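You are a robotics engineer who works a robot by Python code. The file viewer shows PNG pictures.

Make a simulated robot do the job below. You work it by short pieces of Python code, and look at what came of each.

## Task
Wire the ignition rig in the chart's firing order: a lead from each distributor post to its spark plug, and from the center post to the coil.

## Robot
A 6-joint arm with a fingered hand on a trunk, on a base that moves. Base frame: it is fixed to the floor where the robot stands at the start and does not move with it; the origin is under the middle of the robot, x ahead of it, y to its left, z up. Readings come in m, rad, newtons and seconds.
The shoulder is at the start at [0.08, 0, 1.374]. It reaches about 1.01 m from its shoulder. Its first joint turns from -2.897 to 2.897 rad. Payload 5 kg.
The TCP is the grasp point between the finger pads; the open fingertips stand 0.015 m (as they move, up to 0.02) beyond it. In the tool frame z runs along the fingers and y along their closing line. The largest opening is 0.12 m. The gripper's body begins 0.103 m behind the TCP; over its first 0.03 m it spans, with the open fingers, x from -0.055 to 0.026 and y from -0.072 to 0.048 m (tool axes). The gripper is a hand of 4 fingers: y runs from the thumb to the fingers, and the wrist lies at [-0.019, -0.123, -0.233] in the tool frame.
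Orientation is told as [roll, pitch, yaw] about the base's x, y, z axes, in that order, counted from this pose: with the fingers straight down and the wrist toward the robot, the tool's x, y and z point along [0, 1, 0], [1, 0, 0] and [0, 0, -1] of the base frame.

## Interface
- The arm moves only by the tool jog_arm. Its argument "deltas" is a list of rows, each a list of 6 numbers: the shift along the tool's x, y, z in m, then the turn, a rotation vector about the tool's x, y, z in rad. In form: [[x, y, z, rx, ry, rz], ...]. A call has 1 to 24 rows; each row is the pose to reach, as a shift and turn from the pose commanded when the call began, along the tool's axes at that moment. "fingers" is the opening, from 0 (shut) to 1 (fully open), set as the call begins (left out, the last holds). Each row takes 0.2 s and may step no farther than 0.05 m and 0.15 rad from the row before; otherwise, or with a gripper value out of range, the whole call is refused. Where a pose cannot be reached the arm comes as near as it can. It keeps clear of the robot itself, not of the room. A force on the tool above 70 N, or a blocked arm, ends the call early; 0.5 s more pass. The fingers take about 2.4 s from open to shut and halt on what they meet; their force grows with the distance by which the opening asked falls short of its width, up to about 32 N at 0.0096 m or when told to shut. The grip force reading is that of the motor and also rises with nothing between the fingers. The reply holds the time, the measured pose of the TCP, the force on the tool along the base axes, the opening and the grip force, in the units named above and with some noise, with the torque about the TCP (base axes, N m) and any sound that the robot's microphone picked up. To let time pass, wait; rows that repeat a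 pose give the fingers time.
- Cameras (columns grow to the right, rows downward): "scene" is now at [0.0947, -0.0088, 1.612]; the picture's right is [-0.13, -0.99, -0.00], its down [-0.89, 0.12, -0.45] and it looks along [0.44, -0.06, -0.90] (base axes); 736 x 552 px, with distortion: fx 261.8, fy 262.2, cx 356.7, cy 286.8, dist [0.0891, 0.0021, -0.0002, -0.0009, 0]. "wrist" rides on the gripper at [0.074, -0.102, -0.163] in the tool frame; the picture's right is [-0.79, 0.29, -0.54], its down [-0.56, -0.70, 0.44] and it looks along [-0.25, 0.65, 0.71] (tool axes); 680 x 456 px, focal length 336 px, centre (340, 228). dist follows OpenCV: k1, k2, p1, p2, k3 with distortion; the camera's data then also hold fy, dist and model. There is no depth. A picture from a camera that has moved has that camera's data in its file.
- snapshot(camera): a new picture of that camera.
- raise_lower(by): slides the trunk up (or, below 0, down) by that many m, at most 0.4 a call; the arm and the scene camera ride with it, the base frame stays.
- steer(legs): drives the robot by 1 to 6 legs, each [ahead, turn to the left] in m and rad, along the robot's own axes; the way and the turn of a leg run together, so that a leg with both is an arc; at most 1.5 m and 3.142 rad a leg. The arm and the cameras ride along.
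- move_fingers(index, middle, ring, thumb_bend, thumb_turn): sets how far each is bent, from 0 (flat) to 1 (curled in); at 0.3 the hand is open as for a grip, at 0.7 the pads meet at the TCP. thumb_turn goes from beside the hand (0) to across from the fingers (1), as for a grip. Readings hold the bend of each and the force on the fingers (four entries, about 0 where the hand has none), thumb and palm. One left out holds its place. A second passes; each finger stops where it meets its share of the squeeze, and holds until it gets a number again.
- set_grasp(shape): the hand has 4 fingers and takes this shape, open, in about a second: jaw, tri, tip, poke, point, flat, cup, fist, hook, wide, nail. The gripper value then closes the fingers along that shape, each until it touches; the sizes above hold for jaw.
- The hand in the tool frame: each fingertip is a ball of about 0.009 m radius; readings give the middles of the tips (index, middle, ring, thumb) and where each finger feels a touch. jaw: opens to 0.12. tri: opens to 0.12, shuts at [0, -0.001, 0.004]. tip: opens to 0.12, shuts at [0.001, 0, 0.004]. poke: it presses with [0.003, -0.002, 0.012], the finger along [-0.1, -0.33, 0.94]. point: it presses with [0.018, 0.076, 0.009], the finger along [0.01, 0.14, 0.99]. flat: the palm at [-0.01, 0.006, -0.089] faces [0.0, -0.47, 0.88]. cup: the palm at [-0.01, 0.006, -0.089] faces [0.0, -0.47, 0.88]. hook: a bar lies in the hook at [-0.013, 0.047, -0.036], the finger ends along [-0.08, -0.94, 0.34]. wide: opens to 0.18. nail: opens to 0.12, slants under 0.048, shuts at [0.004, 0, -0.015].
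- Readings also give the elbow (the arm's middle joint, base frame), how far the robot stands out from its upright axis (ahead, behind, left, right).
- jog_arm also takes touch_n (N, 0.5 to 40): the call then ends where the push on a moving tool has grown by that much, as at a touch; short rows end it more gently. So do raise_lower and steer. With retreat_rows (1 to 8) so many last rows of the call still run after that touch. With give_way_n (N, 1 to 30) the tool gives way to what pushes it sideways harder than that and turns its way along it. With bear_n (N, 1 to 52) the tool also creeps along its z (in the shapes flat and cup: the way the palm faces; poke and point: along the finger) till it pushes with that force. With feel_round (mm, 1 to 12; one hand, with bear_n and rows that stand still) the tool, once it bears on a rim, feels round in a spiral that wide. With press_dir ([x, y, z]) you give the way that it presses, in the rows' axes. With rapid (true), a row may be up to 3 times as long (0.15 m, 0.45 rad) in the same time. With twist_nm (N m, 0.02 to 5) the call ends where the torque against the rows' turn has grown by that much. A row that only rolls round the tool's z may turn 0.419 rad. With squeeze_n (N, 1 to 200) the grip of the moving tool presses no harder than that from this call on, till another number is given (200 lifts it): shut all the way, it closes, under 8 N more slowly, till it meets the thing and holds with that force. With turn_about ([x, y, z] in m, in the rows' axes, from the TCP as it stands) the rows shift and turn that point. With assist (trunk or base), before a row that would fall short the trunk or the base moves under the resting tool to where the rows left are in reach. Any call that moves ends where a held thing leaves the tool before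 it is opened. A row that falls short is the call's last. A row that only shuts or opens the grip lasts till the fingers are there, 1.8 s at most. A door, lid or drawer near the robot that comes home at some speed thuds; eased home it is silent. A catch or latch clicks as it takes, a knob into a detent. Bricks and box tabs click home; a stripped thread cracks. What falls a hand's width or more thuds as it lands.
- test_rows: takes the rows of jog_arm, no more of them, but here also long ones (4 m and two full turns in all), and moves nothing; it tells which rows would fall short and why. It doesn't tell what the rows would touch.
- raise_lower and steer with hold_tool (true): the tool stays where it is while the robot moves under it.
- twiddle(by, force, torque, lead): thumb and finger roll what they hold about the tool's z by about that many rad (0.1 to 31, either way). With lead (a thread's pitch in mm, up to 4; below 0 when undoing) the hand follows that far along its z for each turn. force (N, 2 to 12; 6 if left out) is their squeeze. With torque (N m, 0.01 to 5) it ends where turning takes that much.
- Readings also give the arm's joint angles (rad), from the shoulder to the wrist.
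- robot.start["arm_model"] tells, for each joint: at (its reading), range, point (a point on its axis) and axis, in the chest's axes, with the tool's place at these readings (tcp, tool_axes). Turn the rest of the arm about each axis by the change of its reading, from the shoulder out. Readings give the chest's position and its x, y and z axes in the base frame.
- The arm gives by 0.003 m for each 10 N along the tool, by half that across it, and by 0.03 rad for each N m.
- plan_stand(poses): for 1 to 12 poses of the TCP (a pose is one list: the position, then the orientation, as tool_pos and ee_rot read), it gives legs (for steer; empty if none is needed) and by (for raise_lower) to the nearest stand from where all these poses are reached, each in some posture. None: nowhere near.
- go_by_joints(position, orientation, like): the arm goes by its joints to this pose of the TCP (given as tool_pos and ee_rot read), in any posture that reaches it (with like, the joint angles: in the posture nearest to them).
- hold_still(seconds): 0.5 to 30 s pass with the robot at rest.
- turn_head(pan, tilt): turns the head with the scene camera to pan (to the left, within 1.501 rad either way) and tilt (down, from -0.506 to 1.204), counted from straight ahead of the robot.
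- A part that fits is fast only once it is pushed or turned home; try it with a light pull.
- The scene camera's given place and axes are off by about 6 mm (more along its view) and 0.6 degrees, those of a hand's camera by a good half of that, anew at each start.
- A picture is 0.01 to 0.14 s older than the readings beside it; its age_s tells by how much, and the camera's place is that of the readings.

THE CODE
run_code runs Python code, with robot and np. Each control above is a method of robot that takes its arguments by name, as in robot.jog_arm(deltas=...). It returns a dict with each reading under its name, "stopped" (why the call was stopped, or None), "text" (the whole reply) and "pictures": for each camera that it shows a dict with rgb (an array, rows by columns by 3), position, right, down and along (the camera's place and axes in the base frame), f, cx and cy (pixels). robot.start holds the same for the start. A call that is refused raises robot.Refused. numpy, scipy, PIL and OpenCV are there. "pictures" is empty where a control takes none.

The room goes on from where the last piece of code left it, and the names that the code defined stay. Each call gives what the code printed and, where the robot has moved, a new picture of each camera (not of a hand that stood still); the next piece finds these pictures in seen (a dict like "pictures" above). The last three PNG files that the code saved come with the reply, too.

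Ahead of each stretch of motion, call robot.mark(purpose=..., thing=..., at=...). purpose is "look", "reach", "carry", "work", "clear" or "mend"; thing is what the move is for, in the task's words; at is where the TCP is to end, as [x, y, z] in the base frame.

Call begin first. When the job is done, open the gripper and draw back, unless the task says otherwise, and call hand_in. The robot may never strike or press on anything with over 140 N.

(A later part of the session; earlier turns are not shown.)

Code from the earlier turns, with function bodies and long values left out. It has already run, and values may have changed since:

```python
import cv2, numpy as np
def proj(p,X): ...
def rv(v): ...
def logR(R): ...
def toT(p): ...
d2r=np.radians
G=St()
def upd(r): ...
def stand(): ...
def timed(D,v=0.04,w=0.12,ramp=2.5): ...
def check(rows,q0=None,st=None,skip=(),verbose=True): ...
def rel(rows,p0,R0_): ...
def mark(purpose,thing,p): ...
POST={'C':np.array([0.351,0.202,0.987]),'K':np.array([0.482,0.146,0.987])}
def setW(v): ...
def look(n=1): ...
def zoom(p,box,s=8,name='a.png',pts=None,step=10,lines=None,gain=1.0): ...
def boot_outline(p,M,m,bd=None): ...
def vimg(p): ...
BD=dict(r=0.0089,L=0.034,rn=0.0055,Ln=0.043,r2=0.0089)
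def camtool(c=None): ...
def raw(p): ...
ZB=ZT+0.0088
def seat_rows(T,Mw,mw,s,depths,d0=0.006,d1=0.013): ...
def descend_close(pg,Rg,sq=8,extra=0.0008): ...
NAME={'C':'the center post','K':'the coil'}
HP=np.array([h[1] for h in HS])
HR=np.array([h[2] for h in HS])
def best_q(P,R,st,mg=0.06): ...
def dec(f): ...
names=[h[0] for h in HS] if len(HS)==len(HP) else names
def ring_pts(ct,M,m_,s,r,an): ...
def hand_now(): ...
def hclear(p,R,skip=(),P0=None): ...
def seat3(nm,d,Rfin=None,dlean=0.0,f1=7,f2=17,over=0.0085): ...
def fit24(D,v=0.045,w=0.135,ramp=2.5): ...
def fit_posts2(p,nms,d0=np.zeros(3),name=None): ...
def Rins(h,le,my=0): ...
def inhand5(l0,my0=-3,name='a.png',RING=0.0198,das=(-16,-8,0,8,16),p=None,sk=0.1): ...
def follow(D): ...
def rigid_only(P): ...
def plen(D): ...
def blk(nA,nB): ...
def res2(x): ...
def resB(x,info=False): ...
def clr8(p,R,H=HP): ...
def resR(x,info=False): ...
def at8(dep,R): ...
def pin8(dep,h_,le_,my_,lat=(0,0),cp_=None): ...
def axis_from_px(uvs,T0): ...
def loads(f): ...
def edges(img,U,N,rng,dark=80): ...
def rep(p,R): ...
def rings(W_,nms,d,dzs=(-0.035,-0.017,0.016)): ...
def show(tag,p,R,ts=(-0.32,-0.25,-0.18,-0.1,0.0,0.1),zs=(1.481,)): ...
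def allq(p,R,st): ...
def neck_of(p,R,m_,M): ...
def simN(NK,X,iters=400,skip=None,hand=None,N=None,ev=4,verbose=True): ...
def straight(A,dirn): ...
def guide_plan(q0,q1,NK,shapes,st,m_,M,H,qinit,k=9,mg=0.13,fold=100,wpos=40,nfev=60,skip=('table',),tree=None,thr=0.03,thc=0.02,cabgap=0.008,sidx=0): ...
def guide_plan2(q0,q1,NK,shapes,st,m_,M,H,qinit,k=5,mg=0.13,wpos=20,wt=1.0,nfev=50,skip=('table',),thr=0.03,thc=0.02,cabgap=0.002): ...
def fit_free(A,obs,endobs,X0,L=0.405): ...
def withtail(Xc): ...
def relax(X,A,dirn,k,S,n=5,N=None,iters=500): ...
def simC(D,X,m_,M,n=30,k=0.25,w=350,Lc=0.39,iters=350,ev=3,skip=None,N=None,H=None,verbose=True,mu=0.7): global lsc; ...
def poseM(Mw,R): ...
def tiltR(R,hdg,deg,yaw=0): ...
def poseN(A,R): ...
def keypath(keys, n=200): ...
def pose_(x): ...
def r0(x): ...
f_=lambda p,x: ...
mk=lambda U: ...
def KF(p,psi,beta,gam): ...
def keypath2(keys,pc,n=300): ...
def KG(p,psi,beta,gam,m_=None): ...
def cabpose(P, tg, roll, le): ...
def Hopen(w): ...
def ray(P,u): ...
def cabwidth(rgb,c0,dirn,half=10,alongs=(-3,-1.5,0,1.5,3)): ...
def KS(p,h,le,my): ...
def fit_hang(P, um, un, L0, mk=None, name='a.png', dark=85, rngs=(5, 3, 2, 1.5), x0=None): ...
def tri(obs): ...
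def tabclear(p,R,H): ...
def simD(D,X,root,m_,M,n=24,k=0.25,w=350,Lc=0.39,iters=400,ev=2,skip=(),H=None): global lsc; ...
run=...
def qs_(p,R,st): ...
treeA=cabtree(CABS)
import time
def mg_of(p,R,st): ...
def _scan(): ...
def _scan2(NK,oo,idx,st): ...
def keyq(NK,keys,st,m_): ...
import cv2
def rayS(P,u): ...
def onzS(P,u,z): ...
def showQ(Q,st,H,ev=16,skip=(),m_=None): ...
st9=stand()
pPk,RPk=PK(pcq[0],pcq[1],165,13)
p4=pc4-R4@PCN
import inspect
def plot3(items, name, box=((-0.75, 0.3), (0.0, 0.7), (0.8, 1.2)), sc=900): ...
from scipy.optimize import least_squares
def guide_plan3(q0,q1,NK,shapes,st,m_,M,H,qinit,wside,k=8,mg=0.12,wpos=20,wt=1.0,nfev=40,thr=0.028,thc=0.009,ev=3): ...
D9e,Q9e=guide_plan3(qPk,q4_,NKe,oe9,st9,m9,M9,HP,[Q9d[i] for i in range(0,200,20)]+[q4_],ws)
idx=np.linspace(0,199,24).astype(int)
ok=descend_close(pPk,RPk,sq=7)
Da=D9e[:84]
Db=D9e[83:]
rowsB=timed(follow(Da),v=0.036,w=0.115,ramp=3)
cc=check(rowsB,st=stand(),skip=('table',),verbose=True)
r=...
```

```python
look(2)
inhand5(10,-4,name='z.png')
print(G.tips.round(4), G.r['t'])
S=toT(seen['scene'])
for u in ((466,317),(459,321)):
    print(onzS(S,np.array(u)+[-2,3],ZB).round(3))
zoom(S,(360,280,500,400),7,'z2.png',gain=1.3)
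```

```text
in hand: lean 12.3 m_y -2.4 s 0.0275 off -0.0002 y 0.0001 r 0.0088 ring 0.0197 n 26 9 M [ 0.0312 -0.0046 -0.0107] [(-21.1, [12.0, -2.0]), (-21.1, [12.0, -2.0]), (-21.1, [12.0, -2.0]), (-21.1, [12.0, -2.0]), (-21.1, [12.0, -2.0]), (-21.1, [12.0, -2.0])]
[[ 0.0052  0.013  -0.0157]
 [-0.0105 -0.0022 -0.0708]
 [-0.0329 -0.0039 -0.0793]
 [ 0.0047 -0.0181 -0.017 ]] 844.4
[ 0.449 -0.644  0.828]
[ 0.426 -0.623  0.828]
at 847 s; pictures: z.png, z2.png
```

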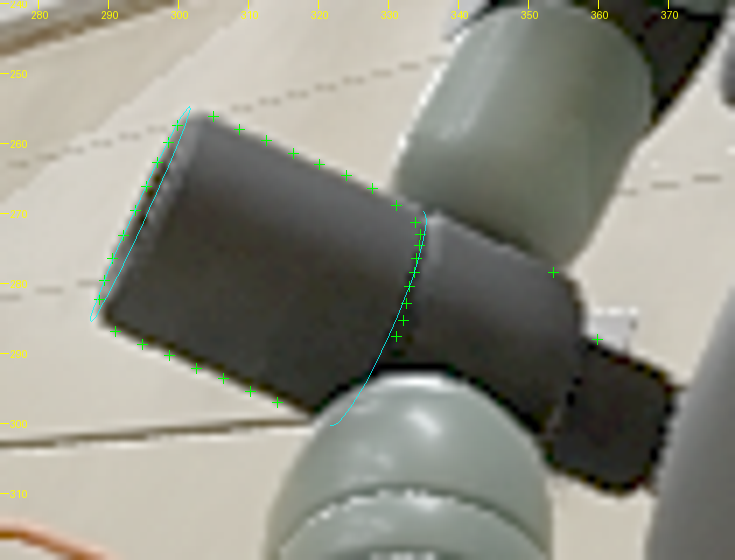

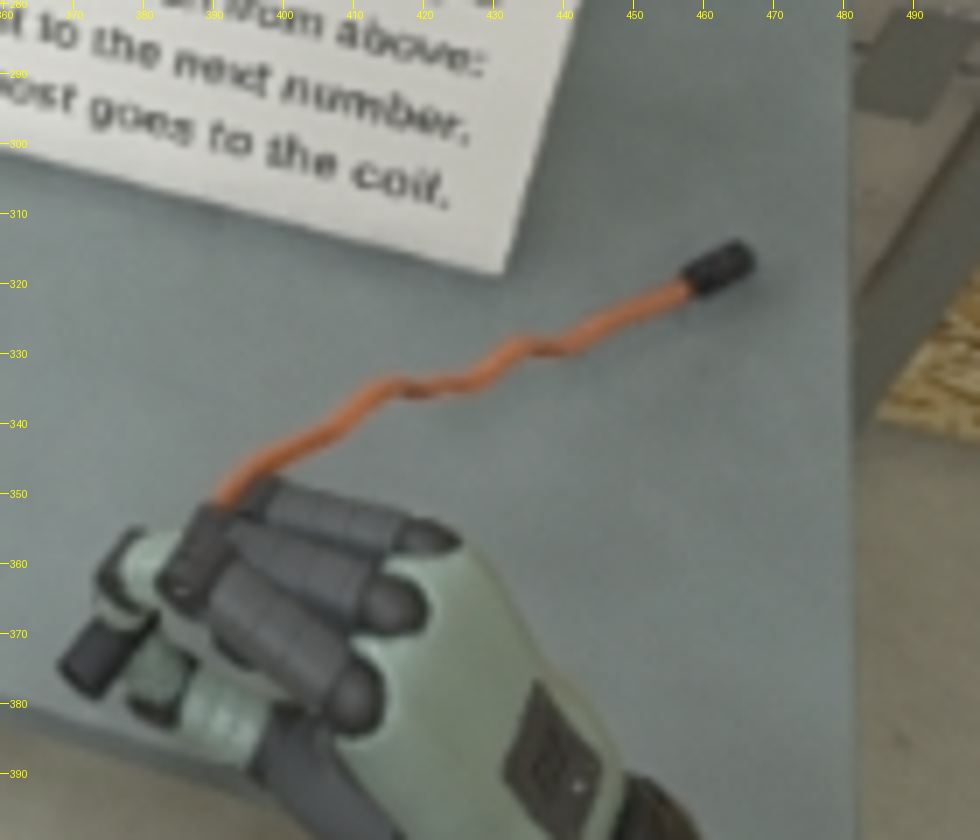

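```python
rowsC=fit24(follow(Db),0.036,0.11,3.5); print(len(rowsC))
cc=check(rowsC,st=stand(),skip=('table',),verbose=True)
if cc:
    r=run(rowsC)
    print(G.q.round(2),np.round(stand(),4),r['finger forces'])
```

```text
23
rows 23 clear (0.029, 'thumb', 'D6', 22) joint margin 0.12 max step 0.11 end q [ 0.24  0.49  1.53  1.01 -0.89 -2.28]
t 851.8 p [0.2993 0.1711 1.0282] F [ 0.2  0.2 -0.5] w 0.0087 grip 13.7 stop None {'touch': [[0.0066, 0.0069, -0.0144], None, None, [0.004, -0.0101, -0.016]]}
[ 0.24  0.48  1.54  1.   -0.89 -2.28] [-0.2338 -0.4999  0.9504  1.3087] [16.4, 0.0, 0.0, 0.0, 16.3, 0.0]
at 852 s; pictures: scene, wrist
```

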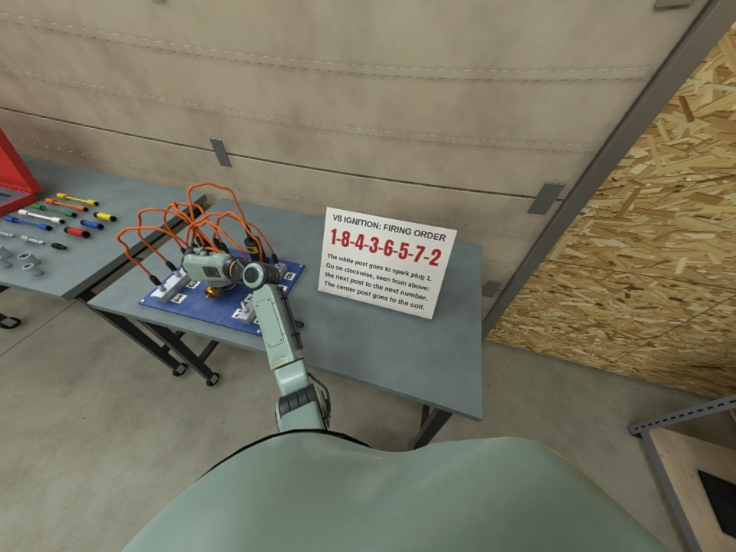

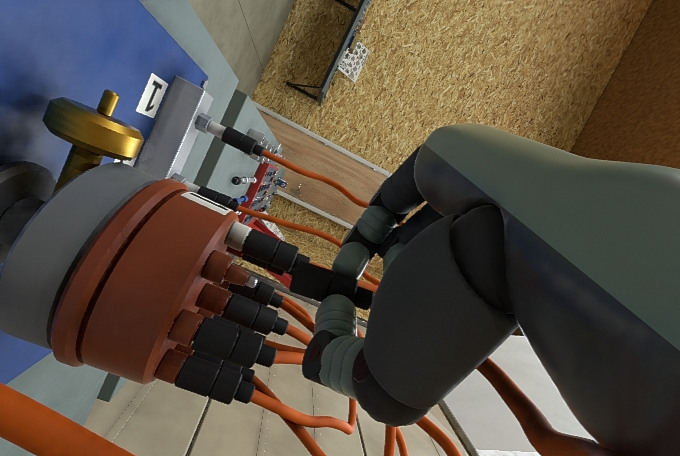

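```python
setW(seen['wrist']); W_=raw(G.W)
inhand5(14,-4,name='z.png')
d=fit_posts2(W_,['D7'],[0,0,0])
L=rings(W_,['D0','D6','D5','C'],d,dzs=(-0.035,-0.017,0.016))+rings(W_,['D7'],d,dzs=(-0.035,-0.019))
pts=proj(W_,np.array([POST['D7']+d,G.p+G.R@G.bM]))
zoom(W_,(140,190,340,410),5,'z2.png',lines=L,pts=pts,gain=1.8)
print('cam',W_['position'].round(3),'mouth-post',(G.p+G.R@G.bM-POST['D7']-d).round(4))
```

```text
in hand: lean 13.4 m_y -8.0 s 0.0281 off -0.0012 y -0.0001 r 0.0086 ring 0.0198 n 25 8 M [ 0.032  -0.0074 -0.0099] [(-16.5, [13.0, -8.0]), (-15.9, [14.0, -8.0]), (-15.4, [13.0, -8.0]), (-15.4, [13.0, -8.0]), (-15.3, [13.0, -8.0]), (-15.3, [13.0, -8.0])]
posts [ 1.9 -0.6  1.2] posts shift [0.1 0.1 0. ] sd [0.7 1.8 0.4] n 26 med res 0.66
cam [ 0.246 -0.017  0.982] mouth-post [-0.0186 -0.0192  0.0136]
at 852 s; pictures: z.png, z2.png
```

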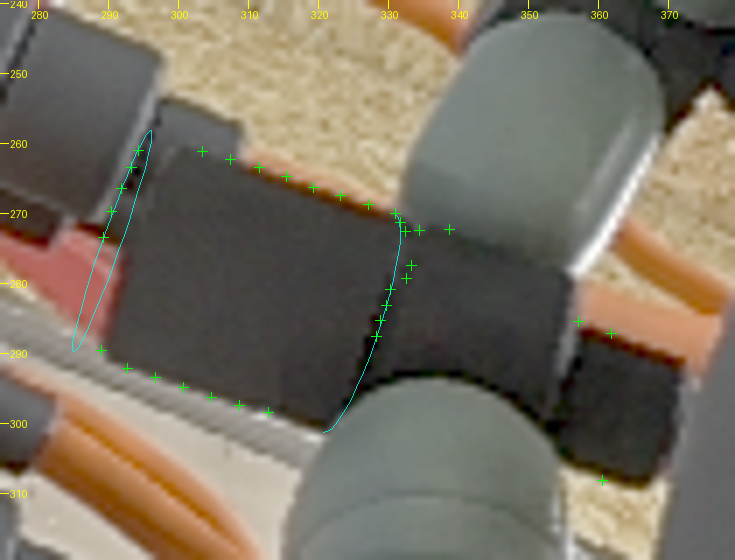

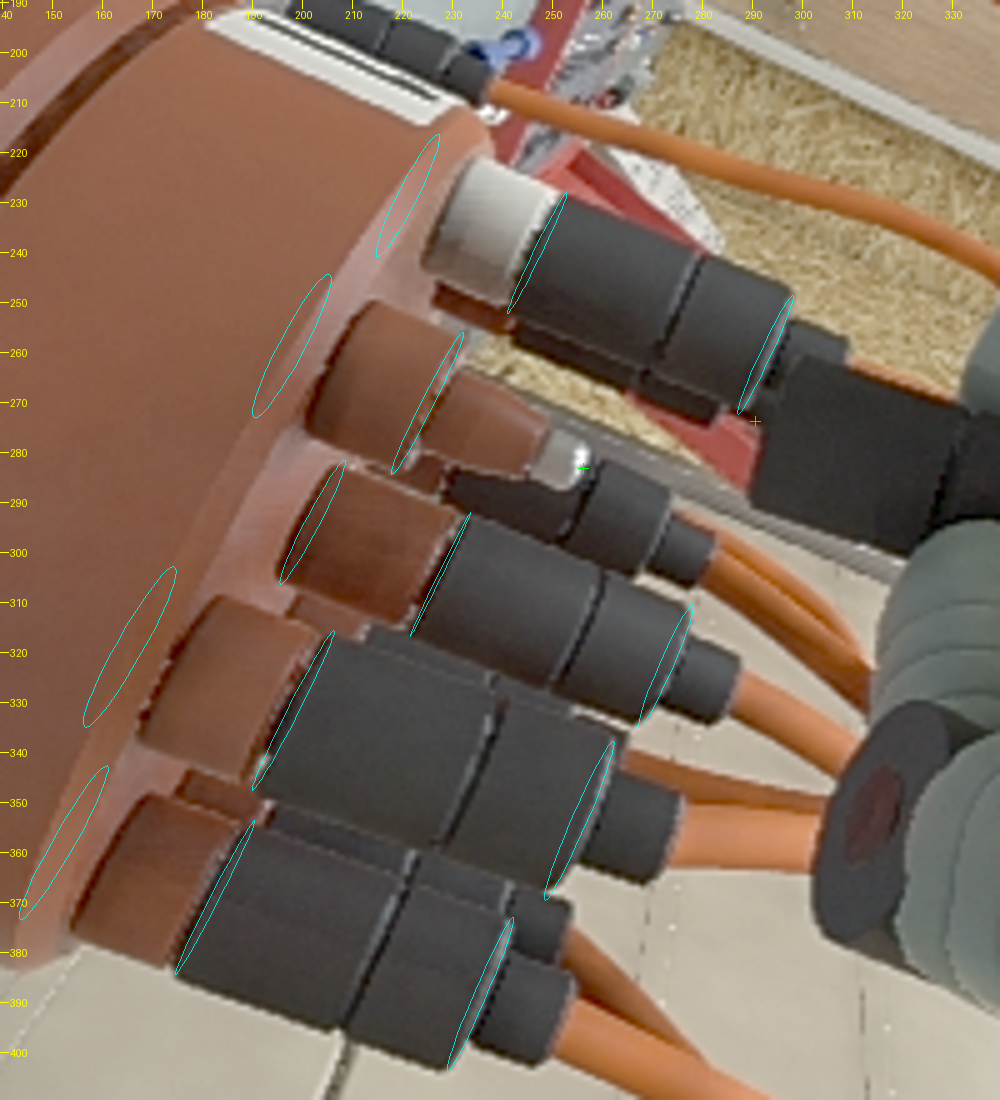

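```python
a=G.W['rgb'].astype(float)
b=np.clip((a-8)*4.0,0,255).astype('u1')
zoom(b,(280,245,380,320),10,'z.png',step=5)
print(dec(boot_outline)); print(BD); print(dec(ring_pts)); print(dec(edges)); print(dec(vimg))
```

```text
(p,M,m,bd) if TRUE bd goto 30; L30:; bd=BD; A=cyl_outline(p,M,m,0,bd['L'],bd['r'],bd['r2'],(1, 0),ns=14); B=cyl_outline(p,M,m,(bd['L']+0.003),bd['Ln'],bd['rn'],bd['rn'],(0, 1),ns=3,na=3); U=[]; Nn=[]; L158:; P=next([A,B])#0; T=#1; c=#2; u=proj(p,P); t=(proj(p,(P+(T*0.0001)))-u); n=np.stack([t[[:,1]],-t[[:,0]]],1); n=(n/=(np.linalg.norm(n,axis=1)[[:,None]]+1e-12)); n=(n*=np.sign(((u-proj(p,c))*n).sum(1))[[:,None]]); U.append(u); Nn.append(n); goto 158; L586:; return [np.concatenate(U),np.concatenate(Nn)]
{'r': 0.0088, 'L': 0.033, 'rn': 0.0054, 'Ln': 0.0425, 'r2': 0.0088}
(ct,M,m_,s,r,an) c_=(M-(m_*s)); w=(ct['position']-c_); w=(w-(m_*(w@m_))); e1=(w/np.linalg.norm(w)); e2=np.cross(m_,e1); return (c_+(r*((np.cos(an)[[:,None]]*e1)+(np.sin(an)[[:,None]]*e2))))
(img,U,N,rng,dark) ts=np.arange((-rng-2.0),(rng+2.01),0.25); X=(U[[:,None]]+(ts[[None,:,None]]*N[[:,None]])); I=map_coordinates(img,[X[(Ellipsis, 1)],X[(Ellipsis, 0)]],order=1,mode='nearest'); g=np.zeros(I.shape); g[[:,3:-3]]=(I[[:,6:]]-I[[:,:-6]]); ins=np.full(I.shape,255.0); ins[[:,7:]]=I[[:,:-7]]; sc=(np.where((ins<dark),g,-1)*np.exp((-0.5*((ts/(rng*1.1))**2)))); sc[[:,(np.abs(ts)>rng)]]=-9; j=sc.argmax(1); ii=np.arange(len(U)); jj=np.clip((j[[:,None]]+np.arange(-4,5)),0,(len(ts)-1)); w=(np.maximum(g[[ii[[:,None]],jj]],0)**3); off=((w*ts[jj]).sum(1)/(w.sum(1)+1e-09)); ok=(((((((sc[[ii,j]]>0)&(g[[ii,j]]>10))&(np.abs(off)<(rng-0.1)))&(U[[:,0]]>3))&(U[[:,1]]>3))&(U[[:,0]]<(img.shape[1]-4)))&(U[[:,1]]<(img.shape[0]-4))); return [(U+(off[[:,None]]*N)),ok]
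(p) return gaussian_filter(p['rgb'].max(2).astype(float),0.5)
at 852 s; pictures: z.png
```

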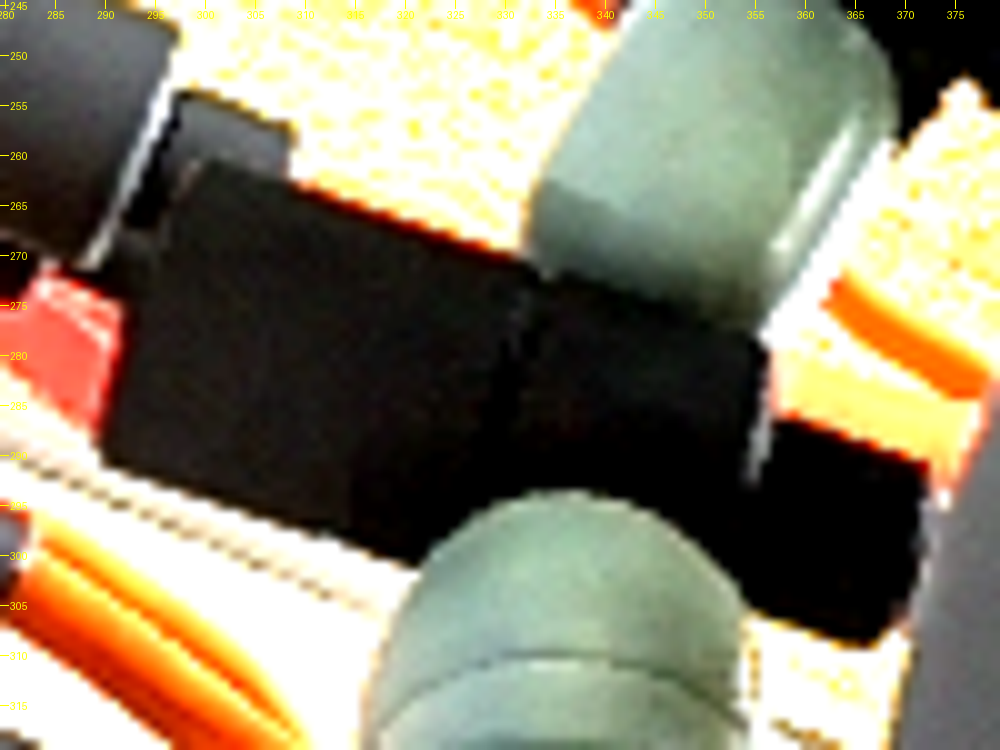

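```python
def hull_sd(P2,U):
    h=cv2.convexHull(np.float32(P2*16))
    return np.array([cv2.pointPolygonTest(h,(float(u[0]*16),float(u[1]*16)),True)/16 for u in U])
def poly_d(P2,U):
    A=P2[:-1]; Bv=P2[1:]-A; out=[]
    for u in U:
        t=np.clip(((u-A)*Bv).sum(1)/(Bv*Bv).sum(1),0,1); E=u-A-t[:,None]*Bv; i=np.linalg.norm(E,axis=1).argmin()
        out.append((E[i][0]*Bv[i][1]-E[i][1]*Bv[i][0])/np.linalg.norm(Bv[i]))
    return np.array(out)
def inhand_pts(body,neck,groove,l0,my0,name=None,s0=0.0275):
    ct=camtool(); ct['rgb']=G.W['rgb']; tips=G.W['tips']; mid=(tips[0]+tips[3])/2+[0,-0.001,0]; mid[0]=0.5*mid[0]+0.00185
    an=np.linspace(-np.pi,np.pi,73)
    def pose(x):
        mm=np.array([np.cos(x[0])*np.cos(x[1]),np.sin(x[1]),np.sin(x[0])*np.cos(x[1])]); n=np.array([-np.sin(x[0]),0,np.cos(x[0])])
        return mid+[0,x[4],0]+n*x[3]+mm*x[2],mm
    x0=np.array([d2r(l0),d2r(my0),s0,-0.0008,0]); sig=np.array([0.4,0.2,0.002,0.002,0.0006])
    def res(x):
        M,mm=pose(x); rp=lambda s,r,a=an: proj(ct,ring_pts(ct,M,mm,s,r,a))
        o=[hull_sd(np.r_[rp(0,0.00885),rp(0.033,0.00885)],body)/0.4]
        if len(neck): o.append(hull_sd(np.r_[rp(0.03,0.0054),rp(0.0425,0.0054)],neck)/0.6)
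        if len(groove): o.append(poly_d(rp(0.0198,0.00885,np.linspace(-1.57,1.57,25)),np.array(groove,float))/0.6)
        return np.r_[np.concatenate(o),(x-x0)/sig]
    s=least_squares(res,x0,x_scale=sig,diff_step=None,jac=lambda x: np.array([(res(x+np.eye(5)[i]*sig[i]*0.02)-res(x-np.eye(5)[i]*sig[i]*0.02))/(sig[i]*0.04) for i in range(5)]).T,loss='soft_l1'); x=s.x
    M,mm=pose(x); G.bM=M; G.bm=mm; G.ih=np.r_[x[0],0,x[2],x[3],0,0.00885]
    print('lean %.1f my %.1f s %.4f off %.4f y %.4f'%(np.degrees(x[0]),np.degrees(x[1]),*x[2:]),'M',M.round(4),'res',res(x).round(1))
    if name: zoom(ct,(275,240,380,320),7,name,pts=list(body)+list(neck)+list(groove),lines=[proj(ct,ring_pts(ct,M,mm,s_,r_,an)) for s_,r_ in ((0,0.00885),(0.0198,0.00885),(0.033,0.00885),(0.0425,0.0054))],gain=2.2)
    return M,mm
body=[(298.8,261),(296,267),(292,277),(290.3,284),(289.5,289),(303,261),(310,263.2),(320,266.6),(330,270),(292,291.3),(300,294.2),(310,297.7),(320,301),(356.5,280),(356.3,284)]
neck=[(360,286.8),(370,290),(357,306.6),(364,308.8),(372.5,293),(371,301)]
groove=[(332.3,273),(331,281),(328.5,288)]
inhand_pts(body,neck,groove,18,-8,'z.png')
print('mouth-post',(G.p+G.R@G.bM-POST['D7']-d).round(4),'dir',(G.R@G.bm).round(3))
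print(G.tips.round(4))
```

```text
lean 25.5 my -0.7 s 0.0255 off -0.0001 y 0.0005 M [ 0.0278 -0.0032 -0.0043] res [-0.8  0.2 -0.2  0.4  0.5  0.5  0.2  0.4  0.7  0.9  0.5  0.2  0.4  2.2 -0.   0.7  0.5  0.2  0.4 -0.6 -1.7  2.1 -0.5 -0.3  0.3  0.6 -1.   0.3  0.9]
mouth-post [-0.0169 -0.012   0.0171] dir [ 0.154  0.226 -0.962]
[[ 0.0082  0.0119 -0.0142]
 [-0.0109 -0.0017 -0.0707]
 [-0.0329 -0.0048 -0.0784]
 [ 0.0032 -0.0168 -0.0161]]
at 852 s; pictures: z.png
```

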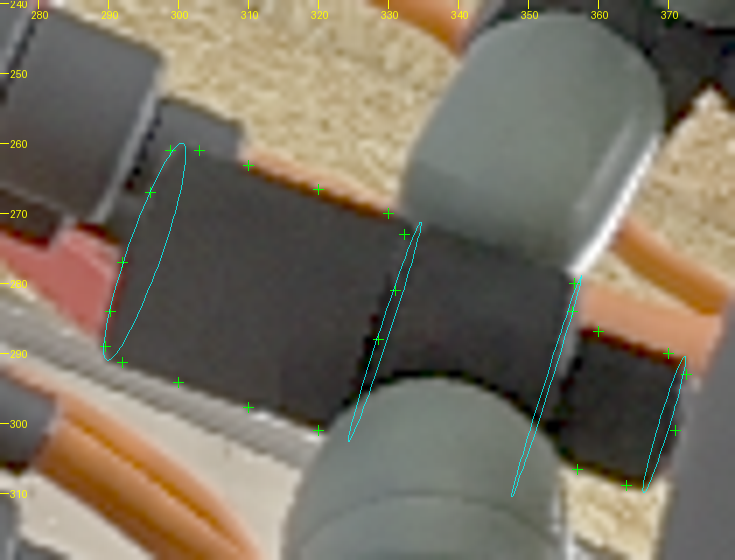

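```python
print(dec(seat_rows)); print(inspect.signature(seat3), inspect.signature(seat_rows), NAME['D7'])
Hn=hand_now(); st_=stand()
for le in (15,20,25,30,35,40,50):
    o=[]
    for h in (36,39,42,45,48):
        R=Rins(h,le,-1); pc=np.array([0.0046,-0.003,-0.0152]); p=POST['D7']+[0,0,0.0255-0.0195]-R@pc
        hc=hclear(p,R,skip=['D7'],P0=Hn)[0]
        q=best_q(p,R,st_,0.0)
        dc=(treeA.query(p+Hn@R.T)[0]-HR-0.0035)
        o.append('%d: %.1f %s c%.0f %s %s'%(h,hc[0]*1e3,hc[1],dc.min()*1e3,names[dc.argmin()],'' if q is not None else 'X'))
    print(le,o)
```

```text
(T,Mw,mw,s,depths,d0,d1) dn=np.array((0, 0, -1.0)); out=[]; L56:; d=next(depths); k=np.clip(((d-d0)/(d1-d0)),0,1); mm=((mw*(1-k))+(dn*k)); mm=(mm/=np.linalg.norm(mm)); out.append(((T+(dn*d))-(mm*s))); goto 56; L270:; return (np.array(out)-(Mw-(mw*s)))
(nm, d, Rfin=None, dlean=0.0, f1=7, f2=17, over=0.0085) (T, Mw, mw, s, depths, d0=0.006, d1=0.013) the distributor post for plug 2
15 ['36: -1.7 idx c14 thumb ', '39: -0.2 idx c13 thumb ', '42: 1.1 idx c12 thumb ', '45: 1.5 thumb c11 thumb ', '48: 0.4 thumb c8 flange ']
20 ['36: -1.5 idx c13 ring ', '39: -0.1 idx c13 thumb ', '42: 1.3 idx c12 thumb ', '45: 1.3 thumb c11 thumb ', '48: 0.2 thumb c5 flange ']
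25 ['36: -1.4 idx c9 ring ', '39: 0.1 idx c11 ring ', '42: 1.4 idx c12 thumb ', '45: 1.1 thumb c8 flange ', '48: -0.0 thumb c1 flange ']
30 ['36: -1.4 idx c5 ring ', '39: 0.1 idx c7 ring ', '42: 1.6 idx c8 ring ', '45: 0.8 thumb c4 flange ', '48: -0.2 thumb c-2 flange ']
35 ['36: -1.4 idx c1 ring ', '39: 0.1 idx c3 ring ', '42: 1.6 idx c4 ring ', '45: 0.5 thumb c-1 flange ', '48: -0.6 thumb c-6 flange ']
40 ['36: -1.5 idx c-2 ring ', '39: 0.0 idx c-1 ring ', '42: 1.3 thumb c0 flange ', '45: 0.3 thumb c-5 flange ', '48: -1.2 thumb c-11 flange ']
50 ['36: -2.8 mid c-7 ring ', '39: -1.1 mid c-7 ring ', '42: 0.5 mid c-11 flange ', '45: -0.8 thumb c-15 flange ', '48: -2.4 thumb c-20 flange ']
at 852 s; pictures: none, as the robot has not moved
```

```python
def inhand6(l0,my0,s0=0.026,name=None,ls=(0,),excl=None,sk=0.07,verbose=True):
    P=G.W; ct=camtool(); ct['rgb']=P['rgb']; tips=P['tips']; th=tips[3]
    mid=(tips[0]+th)/2+[0,-0.001,0]; mid[0]=0.5*mid[0]+0.00185
    def pose(x):
        mm=np.array([np.cos(x[0])*np.cos(x[1]),np.sin(x[1]),np.sin(x[0])*np.cos(x[1])]); n=np.array([-np.sin(x[0]),0,np.cos(x[0])])
        return mid+[0,x[4],0]+n*x[3]+mm*x[2],mm
    tu=proj(ct,th)[0]
    def mk(U):
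        k=(np.linalg.norm(U-tu,axis=1)>24.5)&(U[:,0]<371)&~((U[:,1]>tu[1]-8)&(U[:,0]>tu[0]-24)&(U[:,0]<tu[0]+19))
        k&=~((U[:,0]>330)&(U[:,0]<358)&(U[:,1]<283))
        if excl is not None: k&=~excl(U)
        return k
    f=lambda x: boot_outline(ct,*pose(x),dict(BD,r=0.00885,r2=0.00885))
    img=vimg(ct); sig=np.array([0.4,sk,0.0015,0.0015,0.0006]); sols=[]
    x0=np.array([d2r(l0),d2r(my0),s0,-0.0003,0.0002])
    for dl in ls:
        x=x0.copy(); x[0]+=d2r(dl)
        for rng in (6,3.5,2):
            U,N=f(x); E,ok=edges(img,U,N,rng,60); ok&=mk(U)
            s=least_squares(lambda y: np.r_[((f(y)[0]-E)*N).sum(1)[ok]/0.4,(y-x0)/sig],x,loss='cauchy',x_scale=sig,max_nfev=8); x=s.x
        sols.append((s.cost-0.8*ok.sum(),x,E[ok],ok.sum()))
    sols.sort(key=lambda z:z[0]); c_,x,pts,n1=sols[0]
    M,mm=pose(x); G.bM=M; G.bm=mm; G.ih=np.r_[x[0],0,x[2],x[3],0,0.00885]
    if verbose: print('lean %.1f my %.1f s %.4f off %.4f y %.4f'%(np.degrees(x[0]),np.degrees(x[1]),*x[2:]),'n',n1,'cost %.1f'%c_,'M',M.round(4),[(round(z[0],1),np.degrees(z[1][:2]).round(0).tolist()) for z in sols])
    G.dbg=(ct,pts,M,mm)
    if name: show6(name)
    return c_,n1
def show6(name):
    ct,pts,M,mm=G.dbg; an=np.linspace(-np.pi,np.pi,60)
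    zoom(ct,(275,240,380,320),7,name,pts=pts,lines=[proj(ct,ring_pts(ct,M,mm,s_,r_,an)) for s_,r_ in ((0,0.00885),(0.0198,0.00885),(0.033,0.00885),(0.0425,0.0054))],gain=2.2)
exD0=lambda U:(U[:,1]<275)&(U[:,0]<310)
for l0 in (16,25,34):
    t0=time.time(); inhand6(l0,-1,excl=exD0,ls=(0,)); print(time.time()-t0)
t0=time.time(); inhand6(25,-1,excl=exD0,ls=(-7,0,7),name='z.png'); print(time.time()-t0)
```

```text
lean 24.9 my -1.0 s 0.0255 off -0.0011 y -0.0001 n 21 cost -14.0 M [ 0.0283 -0.004  -0.0054] [(np.float64(-14.0), [25.0, -1.0])]
0.4957726001739502
lean 25.0 my -1.0 s 0.0255 off -0.0012 y -0.0001 n 21 cost -14.0 M [ 0.0283 -0.004  -0.0054] [(np.float64(-14.0), [25.0, -1.0])]
0.3729076385498047
lean 25.1 my -0.9 s 0.0255 off -0.0011 y -0.0001 n 21 cost -13.9 M [ 0.0283 -0.004  -0.0054] [(np.float64(-13.9), [25.0, -1.0])]
0.5115187168121338
lean 25.0 my -1.0 s 0.0255 off -0.0011 y -0.0001 n 21 cost -14.1 M [ 0.0283 -0.004  -0.0054] [(np.float64(-14.1), [25.0, -1.0]), (np.float64(-14.0), [25.0, -1.0]), (np.float64(-14.0), [25.0, -1.0])]
1.6015191078186035
at 852 s; pictures: z.png
```

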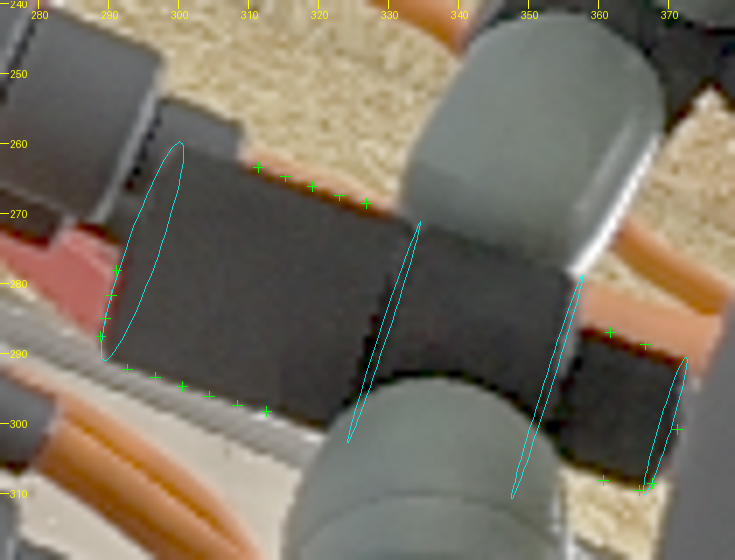

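```python
def seat4(nm,d,Rfin,dlean=0.0,f1=7,f2=17,over=0.0085,wrow=0.085):
    m_=G.bm.copy(); M=G.bM.copy(); s=G.ih[2]
    if dlean:
        Q=rv(np.array([0,-d2r(dlean),0])); pc_=M-m_*s; m_=Q@m_; M=pc_+m_*s
    T=POST[nm]+d; R0_=G.R.copy(); p0=G.p.copy(); Mw0=p0+R0_@M; mw=Rfin@m_
    tilt=np.degrees(np.arccos(-mw[2])); wv=logR(R0_.T@Rfin); ang=np.linalg.norm(wv)
    print('mouth-post',(Mw0-T).round(4),'tilt %.1f turn %.1f'%(tilt,np.degrees(ang)))
    mark('work','lead onto '+NAME[nm],T-Rfin@M-[0,0,0.02])
    M1=T+[0,0,0.0065]; n=max(2,int(np.ceil(max(np.linalg.norm(M1-Mw0)/0.005,ang/wrow)))); rows=[]
    for k in range(1,n+1):
        t=k/n; tl=min(1,t*1.15); R=R0_@rv(wv*tl)
        Mw=np.r_[(Mw0+(M1-Mw0)*tl)[:2],Mw0[2]+(M1[2]-Mw0[2])*t]; rows.append((Mw-R@M,R))
    dep=(0.002,0.006,0.009,0.012) if tilt<10 else (0.002,0.006,0.008,0.01,0.0115,0.013)
    p1=rows[-1][0]
    rows+=[(p1+x,Rfin) for x in seat_rows(T,M1,mw,s,dep,d0=0.005,d1=dep[-1])]
    r=run(rows,touch_n=f1); got=G.p+G.R@(M-m_*s)-(T+[0,0,s]); print('pinch rel',got.round(4),'F',G.F.round(1))
    if r['stopped'] and got[2]>-0.007: return False
    p1=G.p.copy(); R1=G.R.copy(); rest=dep[-1]+got[2] if r['stopped'] else 0
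    r=run([(p1-[0,0,k],R1) for k in np.arange(0.002,rest+over,0.0018)],touch_n=f2)
    got=G.p+G.R@(M-m_*s)-(T+[0,0,s]); print('pinch rel',got.round(4),r.get('heard'),r['finger forces'])
    return 'snap' in str(r.get('heard'))
lean0=25.0; t_0=851.9
rs=robot.snapshot(camera='wrist')
try: upd(rs)
except Exception as e: setW(rs['pictures']['wrist'])
t_1=rs.get('t',854.6)
c6,n6=inhand6(33,0,s0=0.0255,excl=exD0)
le1=np.degrees(G.ih[0]); my1=np.degrees(np.arcsin(G.bm[1]))
rate=float(np.clip((le1-lean0)/max(t_1-t_0,0.5),0,5)); dl=0.8*rate*2.6
print('t',t_1,'rate',rate,'dl',dl)
okS=None
if n6>=15 and c6<-8 and 20<le1<48 and abs(my1)<12:
    hl=float(np.clip(le1+dl-6,20,35))
    okS=seat4('D7',d,Rins(42,hl,my1),dlean=dl)
print(okS)
show6('z.png')
```

```text
lean 32.3 my 0.0 s 0.0255 off -0.0011 y -0.0003 n 21 cost -14.3 M [ 0.0268 -0.0037 -0.0025] [(np.float64(-14.3), [32.0, 0.0])]
t 854.6 rate 2.7015515123110654 dl 5.619227145607017
mouth-post [-0.0134 -0.0095  0.0188] tilt 6.0 turn 22.3
t 858.6 p [0.3189 0.1872 0.9949] F [-4.3 -3.5  3. ] w 0.0092 grip 30.0 stop None {'touch': [[0.0061, 0.0074, -0.0137], None, None, [0.002, -0.0104, -0.0169]]}
pinch rel [-0.0031 -0.0016 -0.0128] F [-4.3 -3.5  3. ]
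t 860.0 p [0.3179 0.1881 0.9937] F [-3.1 -0.4 10.9] w 0.0091 grip 30.1 stop None {'touch': [[0.0061, 0.0069, -0.0132], None, None, [0.0035, -0.0098, -0.0151]]}
pinch rel [-0.0041 -0.0008 -0.0141] None [32.4, 0.0, 0.0, 0.0, 29.4, 0.0]
False
at 860 s; pictures: scene, wrist, z.png
```

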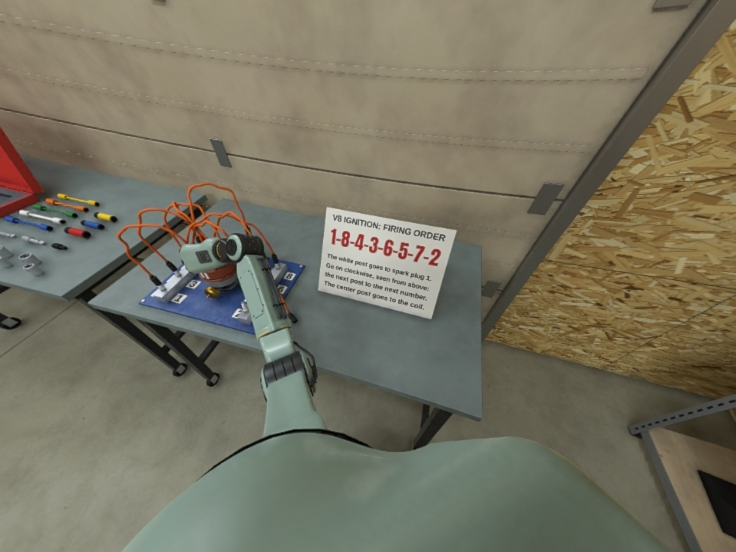

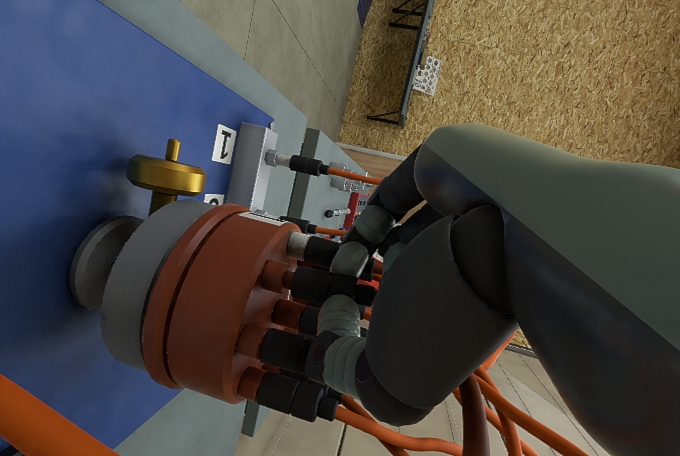

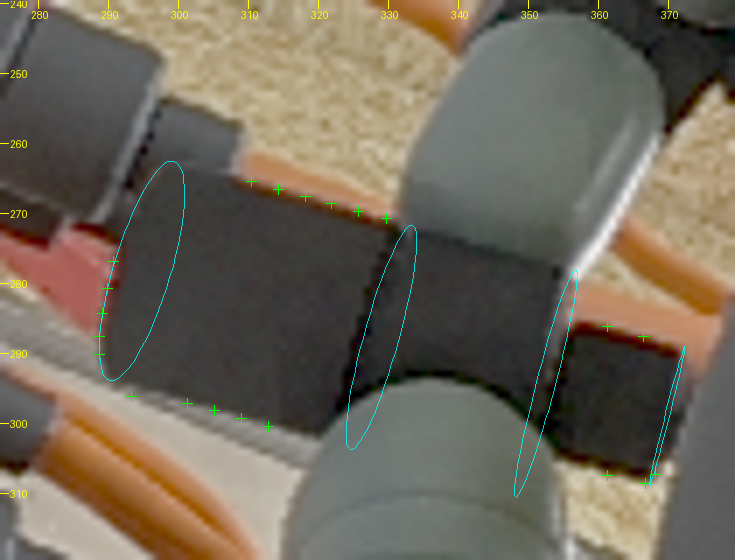

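```python
setW(seen['wrist']); W_=raw(G.W)
L=rings(W_,['D0','D6','D5'],d,dzs=(-0.017,))+rings(W_,['D7'],d,dzs=(-0.031,-0.017,0.003,0.016))
ax=proj(W_,np.array([POST['D7']+d+[0,0,z] for z in (-0.03,0.03)]))
zoom(W_,(230,215,400,375),6,'z2.png',lines=L+[ax],gain=2.2)
zoom(W_,(250,240,390,330),8,'z.png',gain=2.6)
print(G.r['ft_torque'],G.tips.round(4),G.r['touch'] if 'touch' in G.r else '')
tw=G.p+G.tips[[0,3]]@G.R.T; print((tw-POST['D7']-d).round(4),(tw.mean(0)-POST['D7']-d).round(4))
```

```text
[-0.08, 0.13, 0.02] [[ 0.0051  0.0114 -0.0148]
 [-0.0107 -0.0015 -0.0689]
 [-0.0332 -0.0049 -0.0774]
 [ 0.0008 -0.015  -0.017 ]] [[0.0061, 0.0069, -0.0132], None, None, [0.0035, -0.0098, -0.0151]]
[[-0.012   0.0123  0.0132]
 [ 0.006  -0.007   0.018 ]] [-0.003   0.0026  0.0156]
at 860 s; pictures: z2.png, z.png
```

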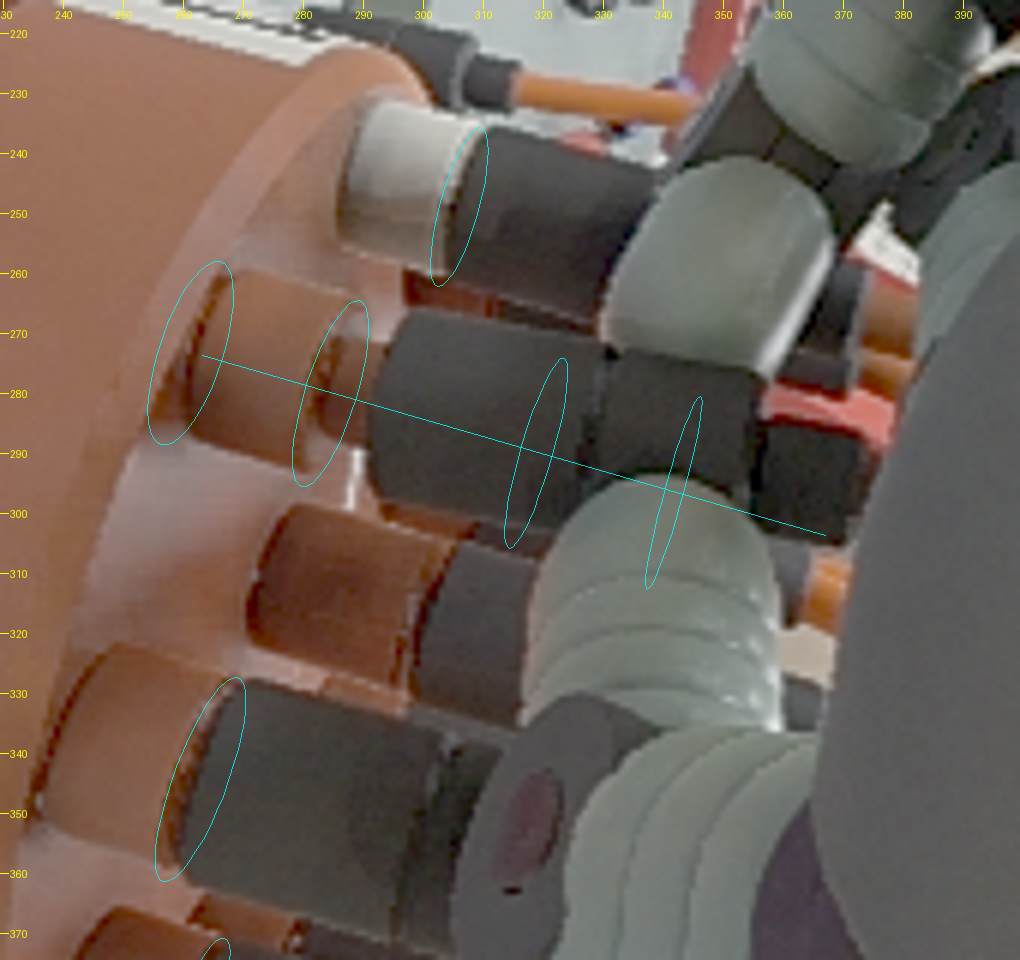

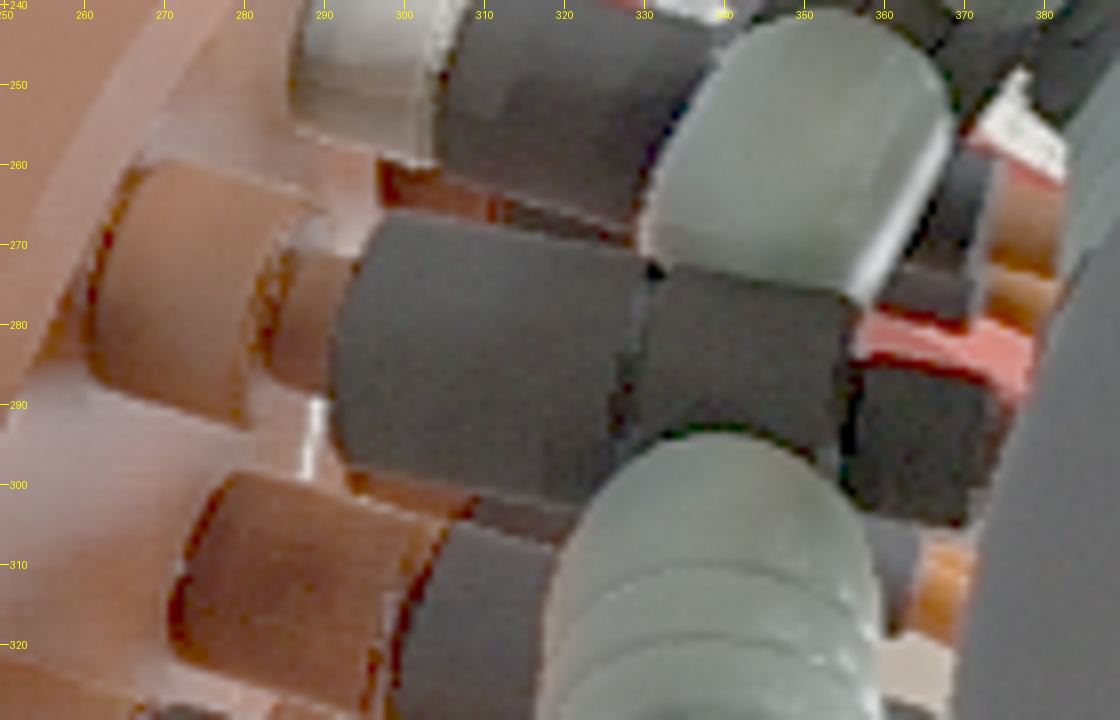

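```python
body=[(297,266.5),(293.5,273),(291,282),(291,290),(293.5,296.7),(302,266.5),(315,268.5),(328,271),(298,298),(308,299.5),(318,301.5),(356,280)]
neck=[(360,285),(370,286.7),(362,303.7),(369,305)]
groove=[(330.5,273),(328,283),(326.5,292)]
inhand_pts(body,neck,groove,34,-3,'z.png',s0=0.0255)
T=POST['D7']+d
print('mouth-post',(G.p+G.R@G.bM-T).round(4),'dir',(G.R@G.bm).round(3),'pinch',(G.p+G.R@(G.bM-G.bm*G.ih[2])-T).round(4))
Hn=hand_now()
for sh in ((0,0,0),(0.003,-0.0025,0),(0.003,-0.0025,-0.008)):
    p=G.p-d+np.array(sh); P=p+Hn@G.R.T; o=rigid_only(P)
    dc=(treeA.query(P)[0]-HR-0.0035)
    print(sh,{k:(round(float((o[k]-HR).min())*1e3,1),names[(o[k]-HR).argmin()]) for k in ('D0','D6','C')},'cab',round(dc.min()*1e3,1),names[dc.argmin()])
```

```text
lean 35.0 my -3.0 s 0.0273 off 0.0016 y 0.0014 M [ 0.0248 -0.0028  0.0011] res [ 0.1 -0.1 -0.3  1.9  0.4  1.4  0.1  0.  -0.5  1.   1.3  0.8  2.2  1.7  1.5 -0.3  1.5  0.  -0.4  0.  -0.   0.9  1.2  2.4]
mouth-post [-0.      0.004  -0.0119] dir [ 0.081  0.003 -0.997] pinch [-0.0022  0.0039  0.0154]
(0, 0, 0) {'D0': (0.5, 'idx'), 'D6': (5.7, 'thumb'), 'C': (28.0, 'thumb')} cab 8.4 ring
(0.003, -0.0025, 0) {'D0': (2.0, 'idx'), 'D6': (3.3, 'thumb'), 'C': (28.6, 'thumb')} cab 7.3 thumb
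(0.003, -0.0025, -0.008) {'D0': (1.8, 'idx'), 'D6': (1.7, 'thumb'), 'C': (28.6, 'thumb')} cab 7.5 flange
at 860 s; pictures: z.png
```

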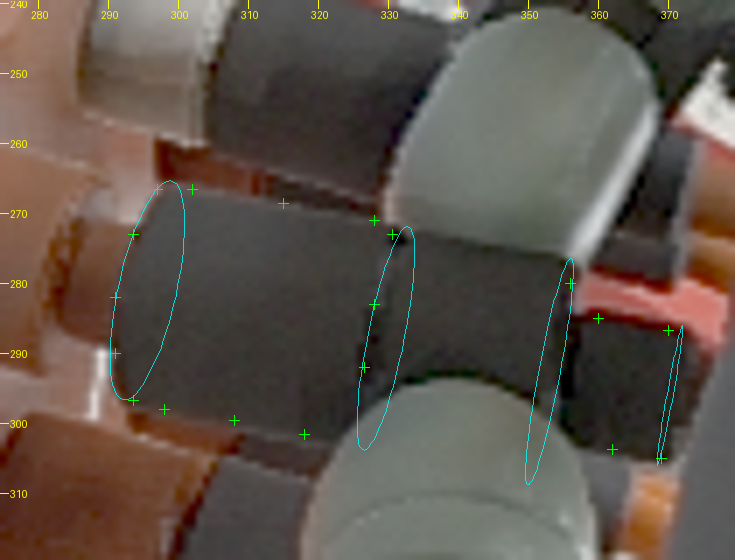

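```python
p1=G.p.copy(); R1=G.R.copy(); sh=np.array([0.0034,-0.0014,0])
rows=[(p1+sh*k-[0,0,z],R1) for k,z in ((0.4,0),(0.8,0.0005),(1,0.0015),(1,0.003),(1,0.0045),(1,0.006))]
r=run(rows,touch_n=11)
print(r.get('heard'),r['finger forces'],r['ft_torque'])
look(2); W_=raw(G.W)
L=rings(W_,['D0','D6','D5'],d,dzs=(-0.017,))+rings(W_,['D7'],d,dzs=(-0.031,-0.017,0.003,0.016))
ax=proj(W_,np.array([POST['D7']+d+[0,0,z] for z in (-0.03,0.03)]))
zoom(W_,(230,215,400,375),6,'z2.png',lines=L+[ax],gain=2.2)
```

```text
t 861.6 p [0.3187 0.1873 0.99  ] F [-7.6  0.7 11.4] w 0.0092 grip 30.1 stop None {'touch': [[0.0058, 0.0074, -0.0131], None, None, [0.0014, -0.009, -0.0165]], 'heard': 'snap'}
snap [37.6, 0.1, 0.0, 0.0, 28.7, 0.0] [0.0, 0.23, 0.07]
at 862 s; pictures: scene, wrist, z2.png
```

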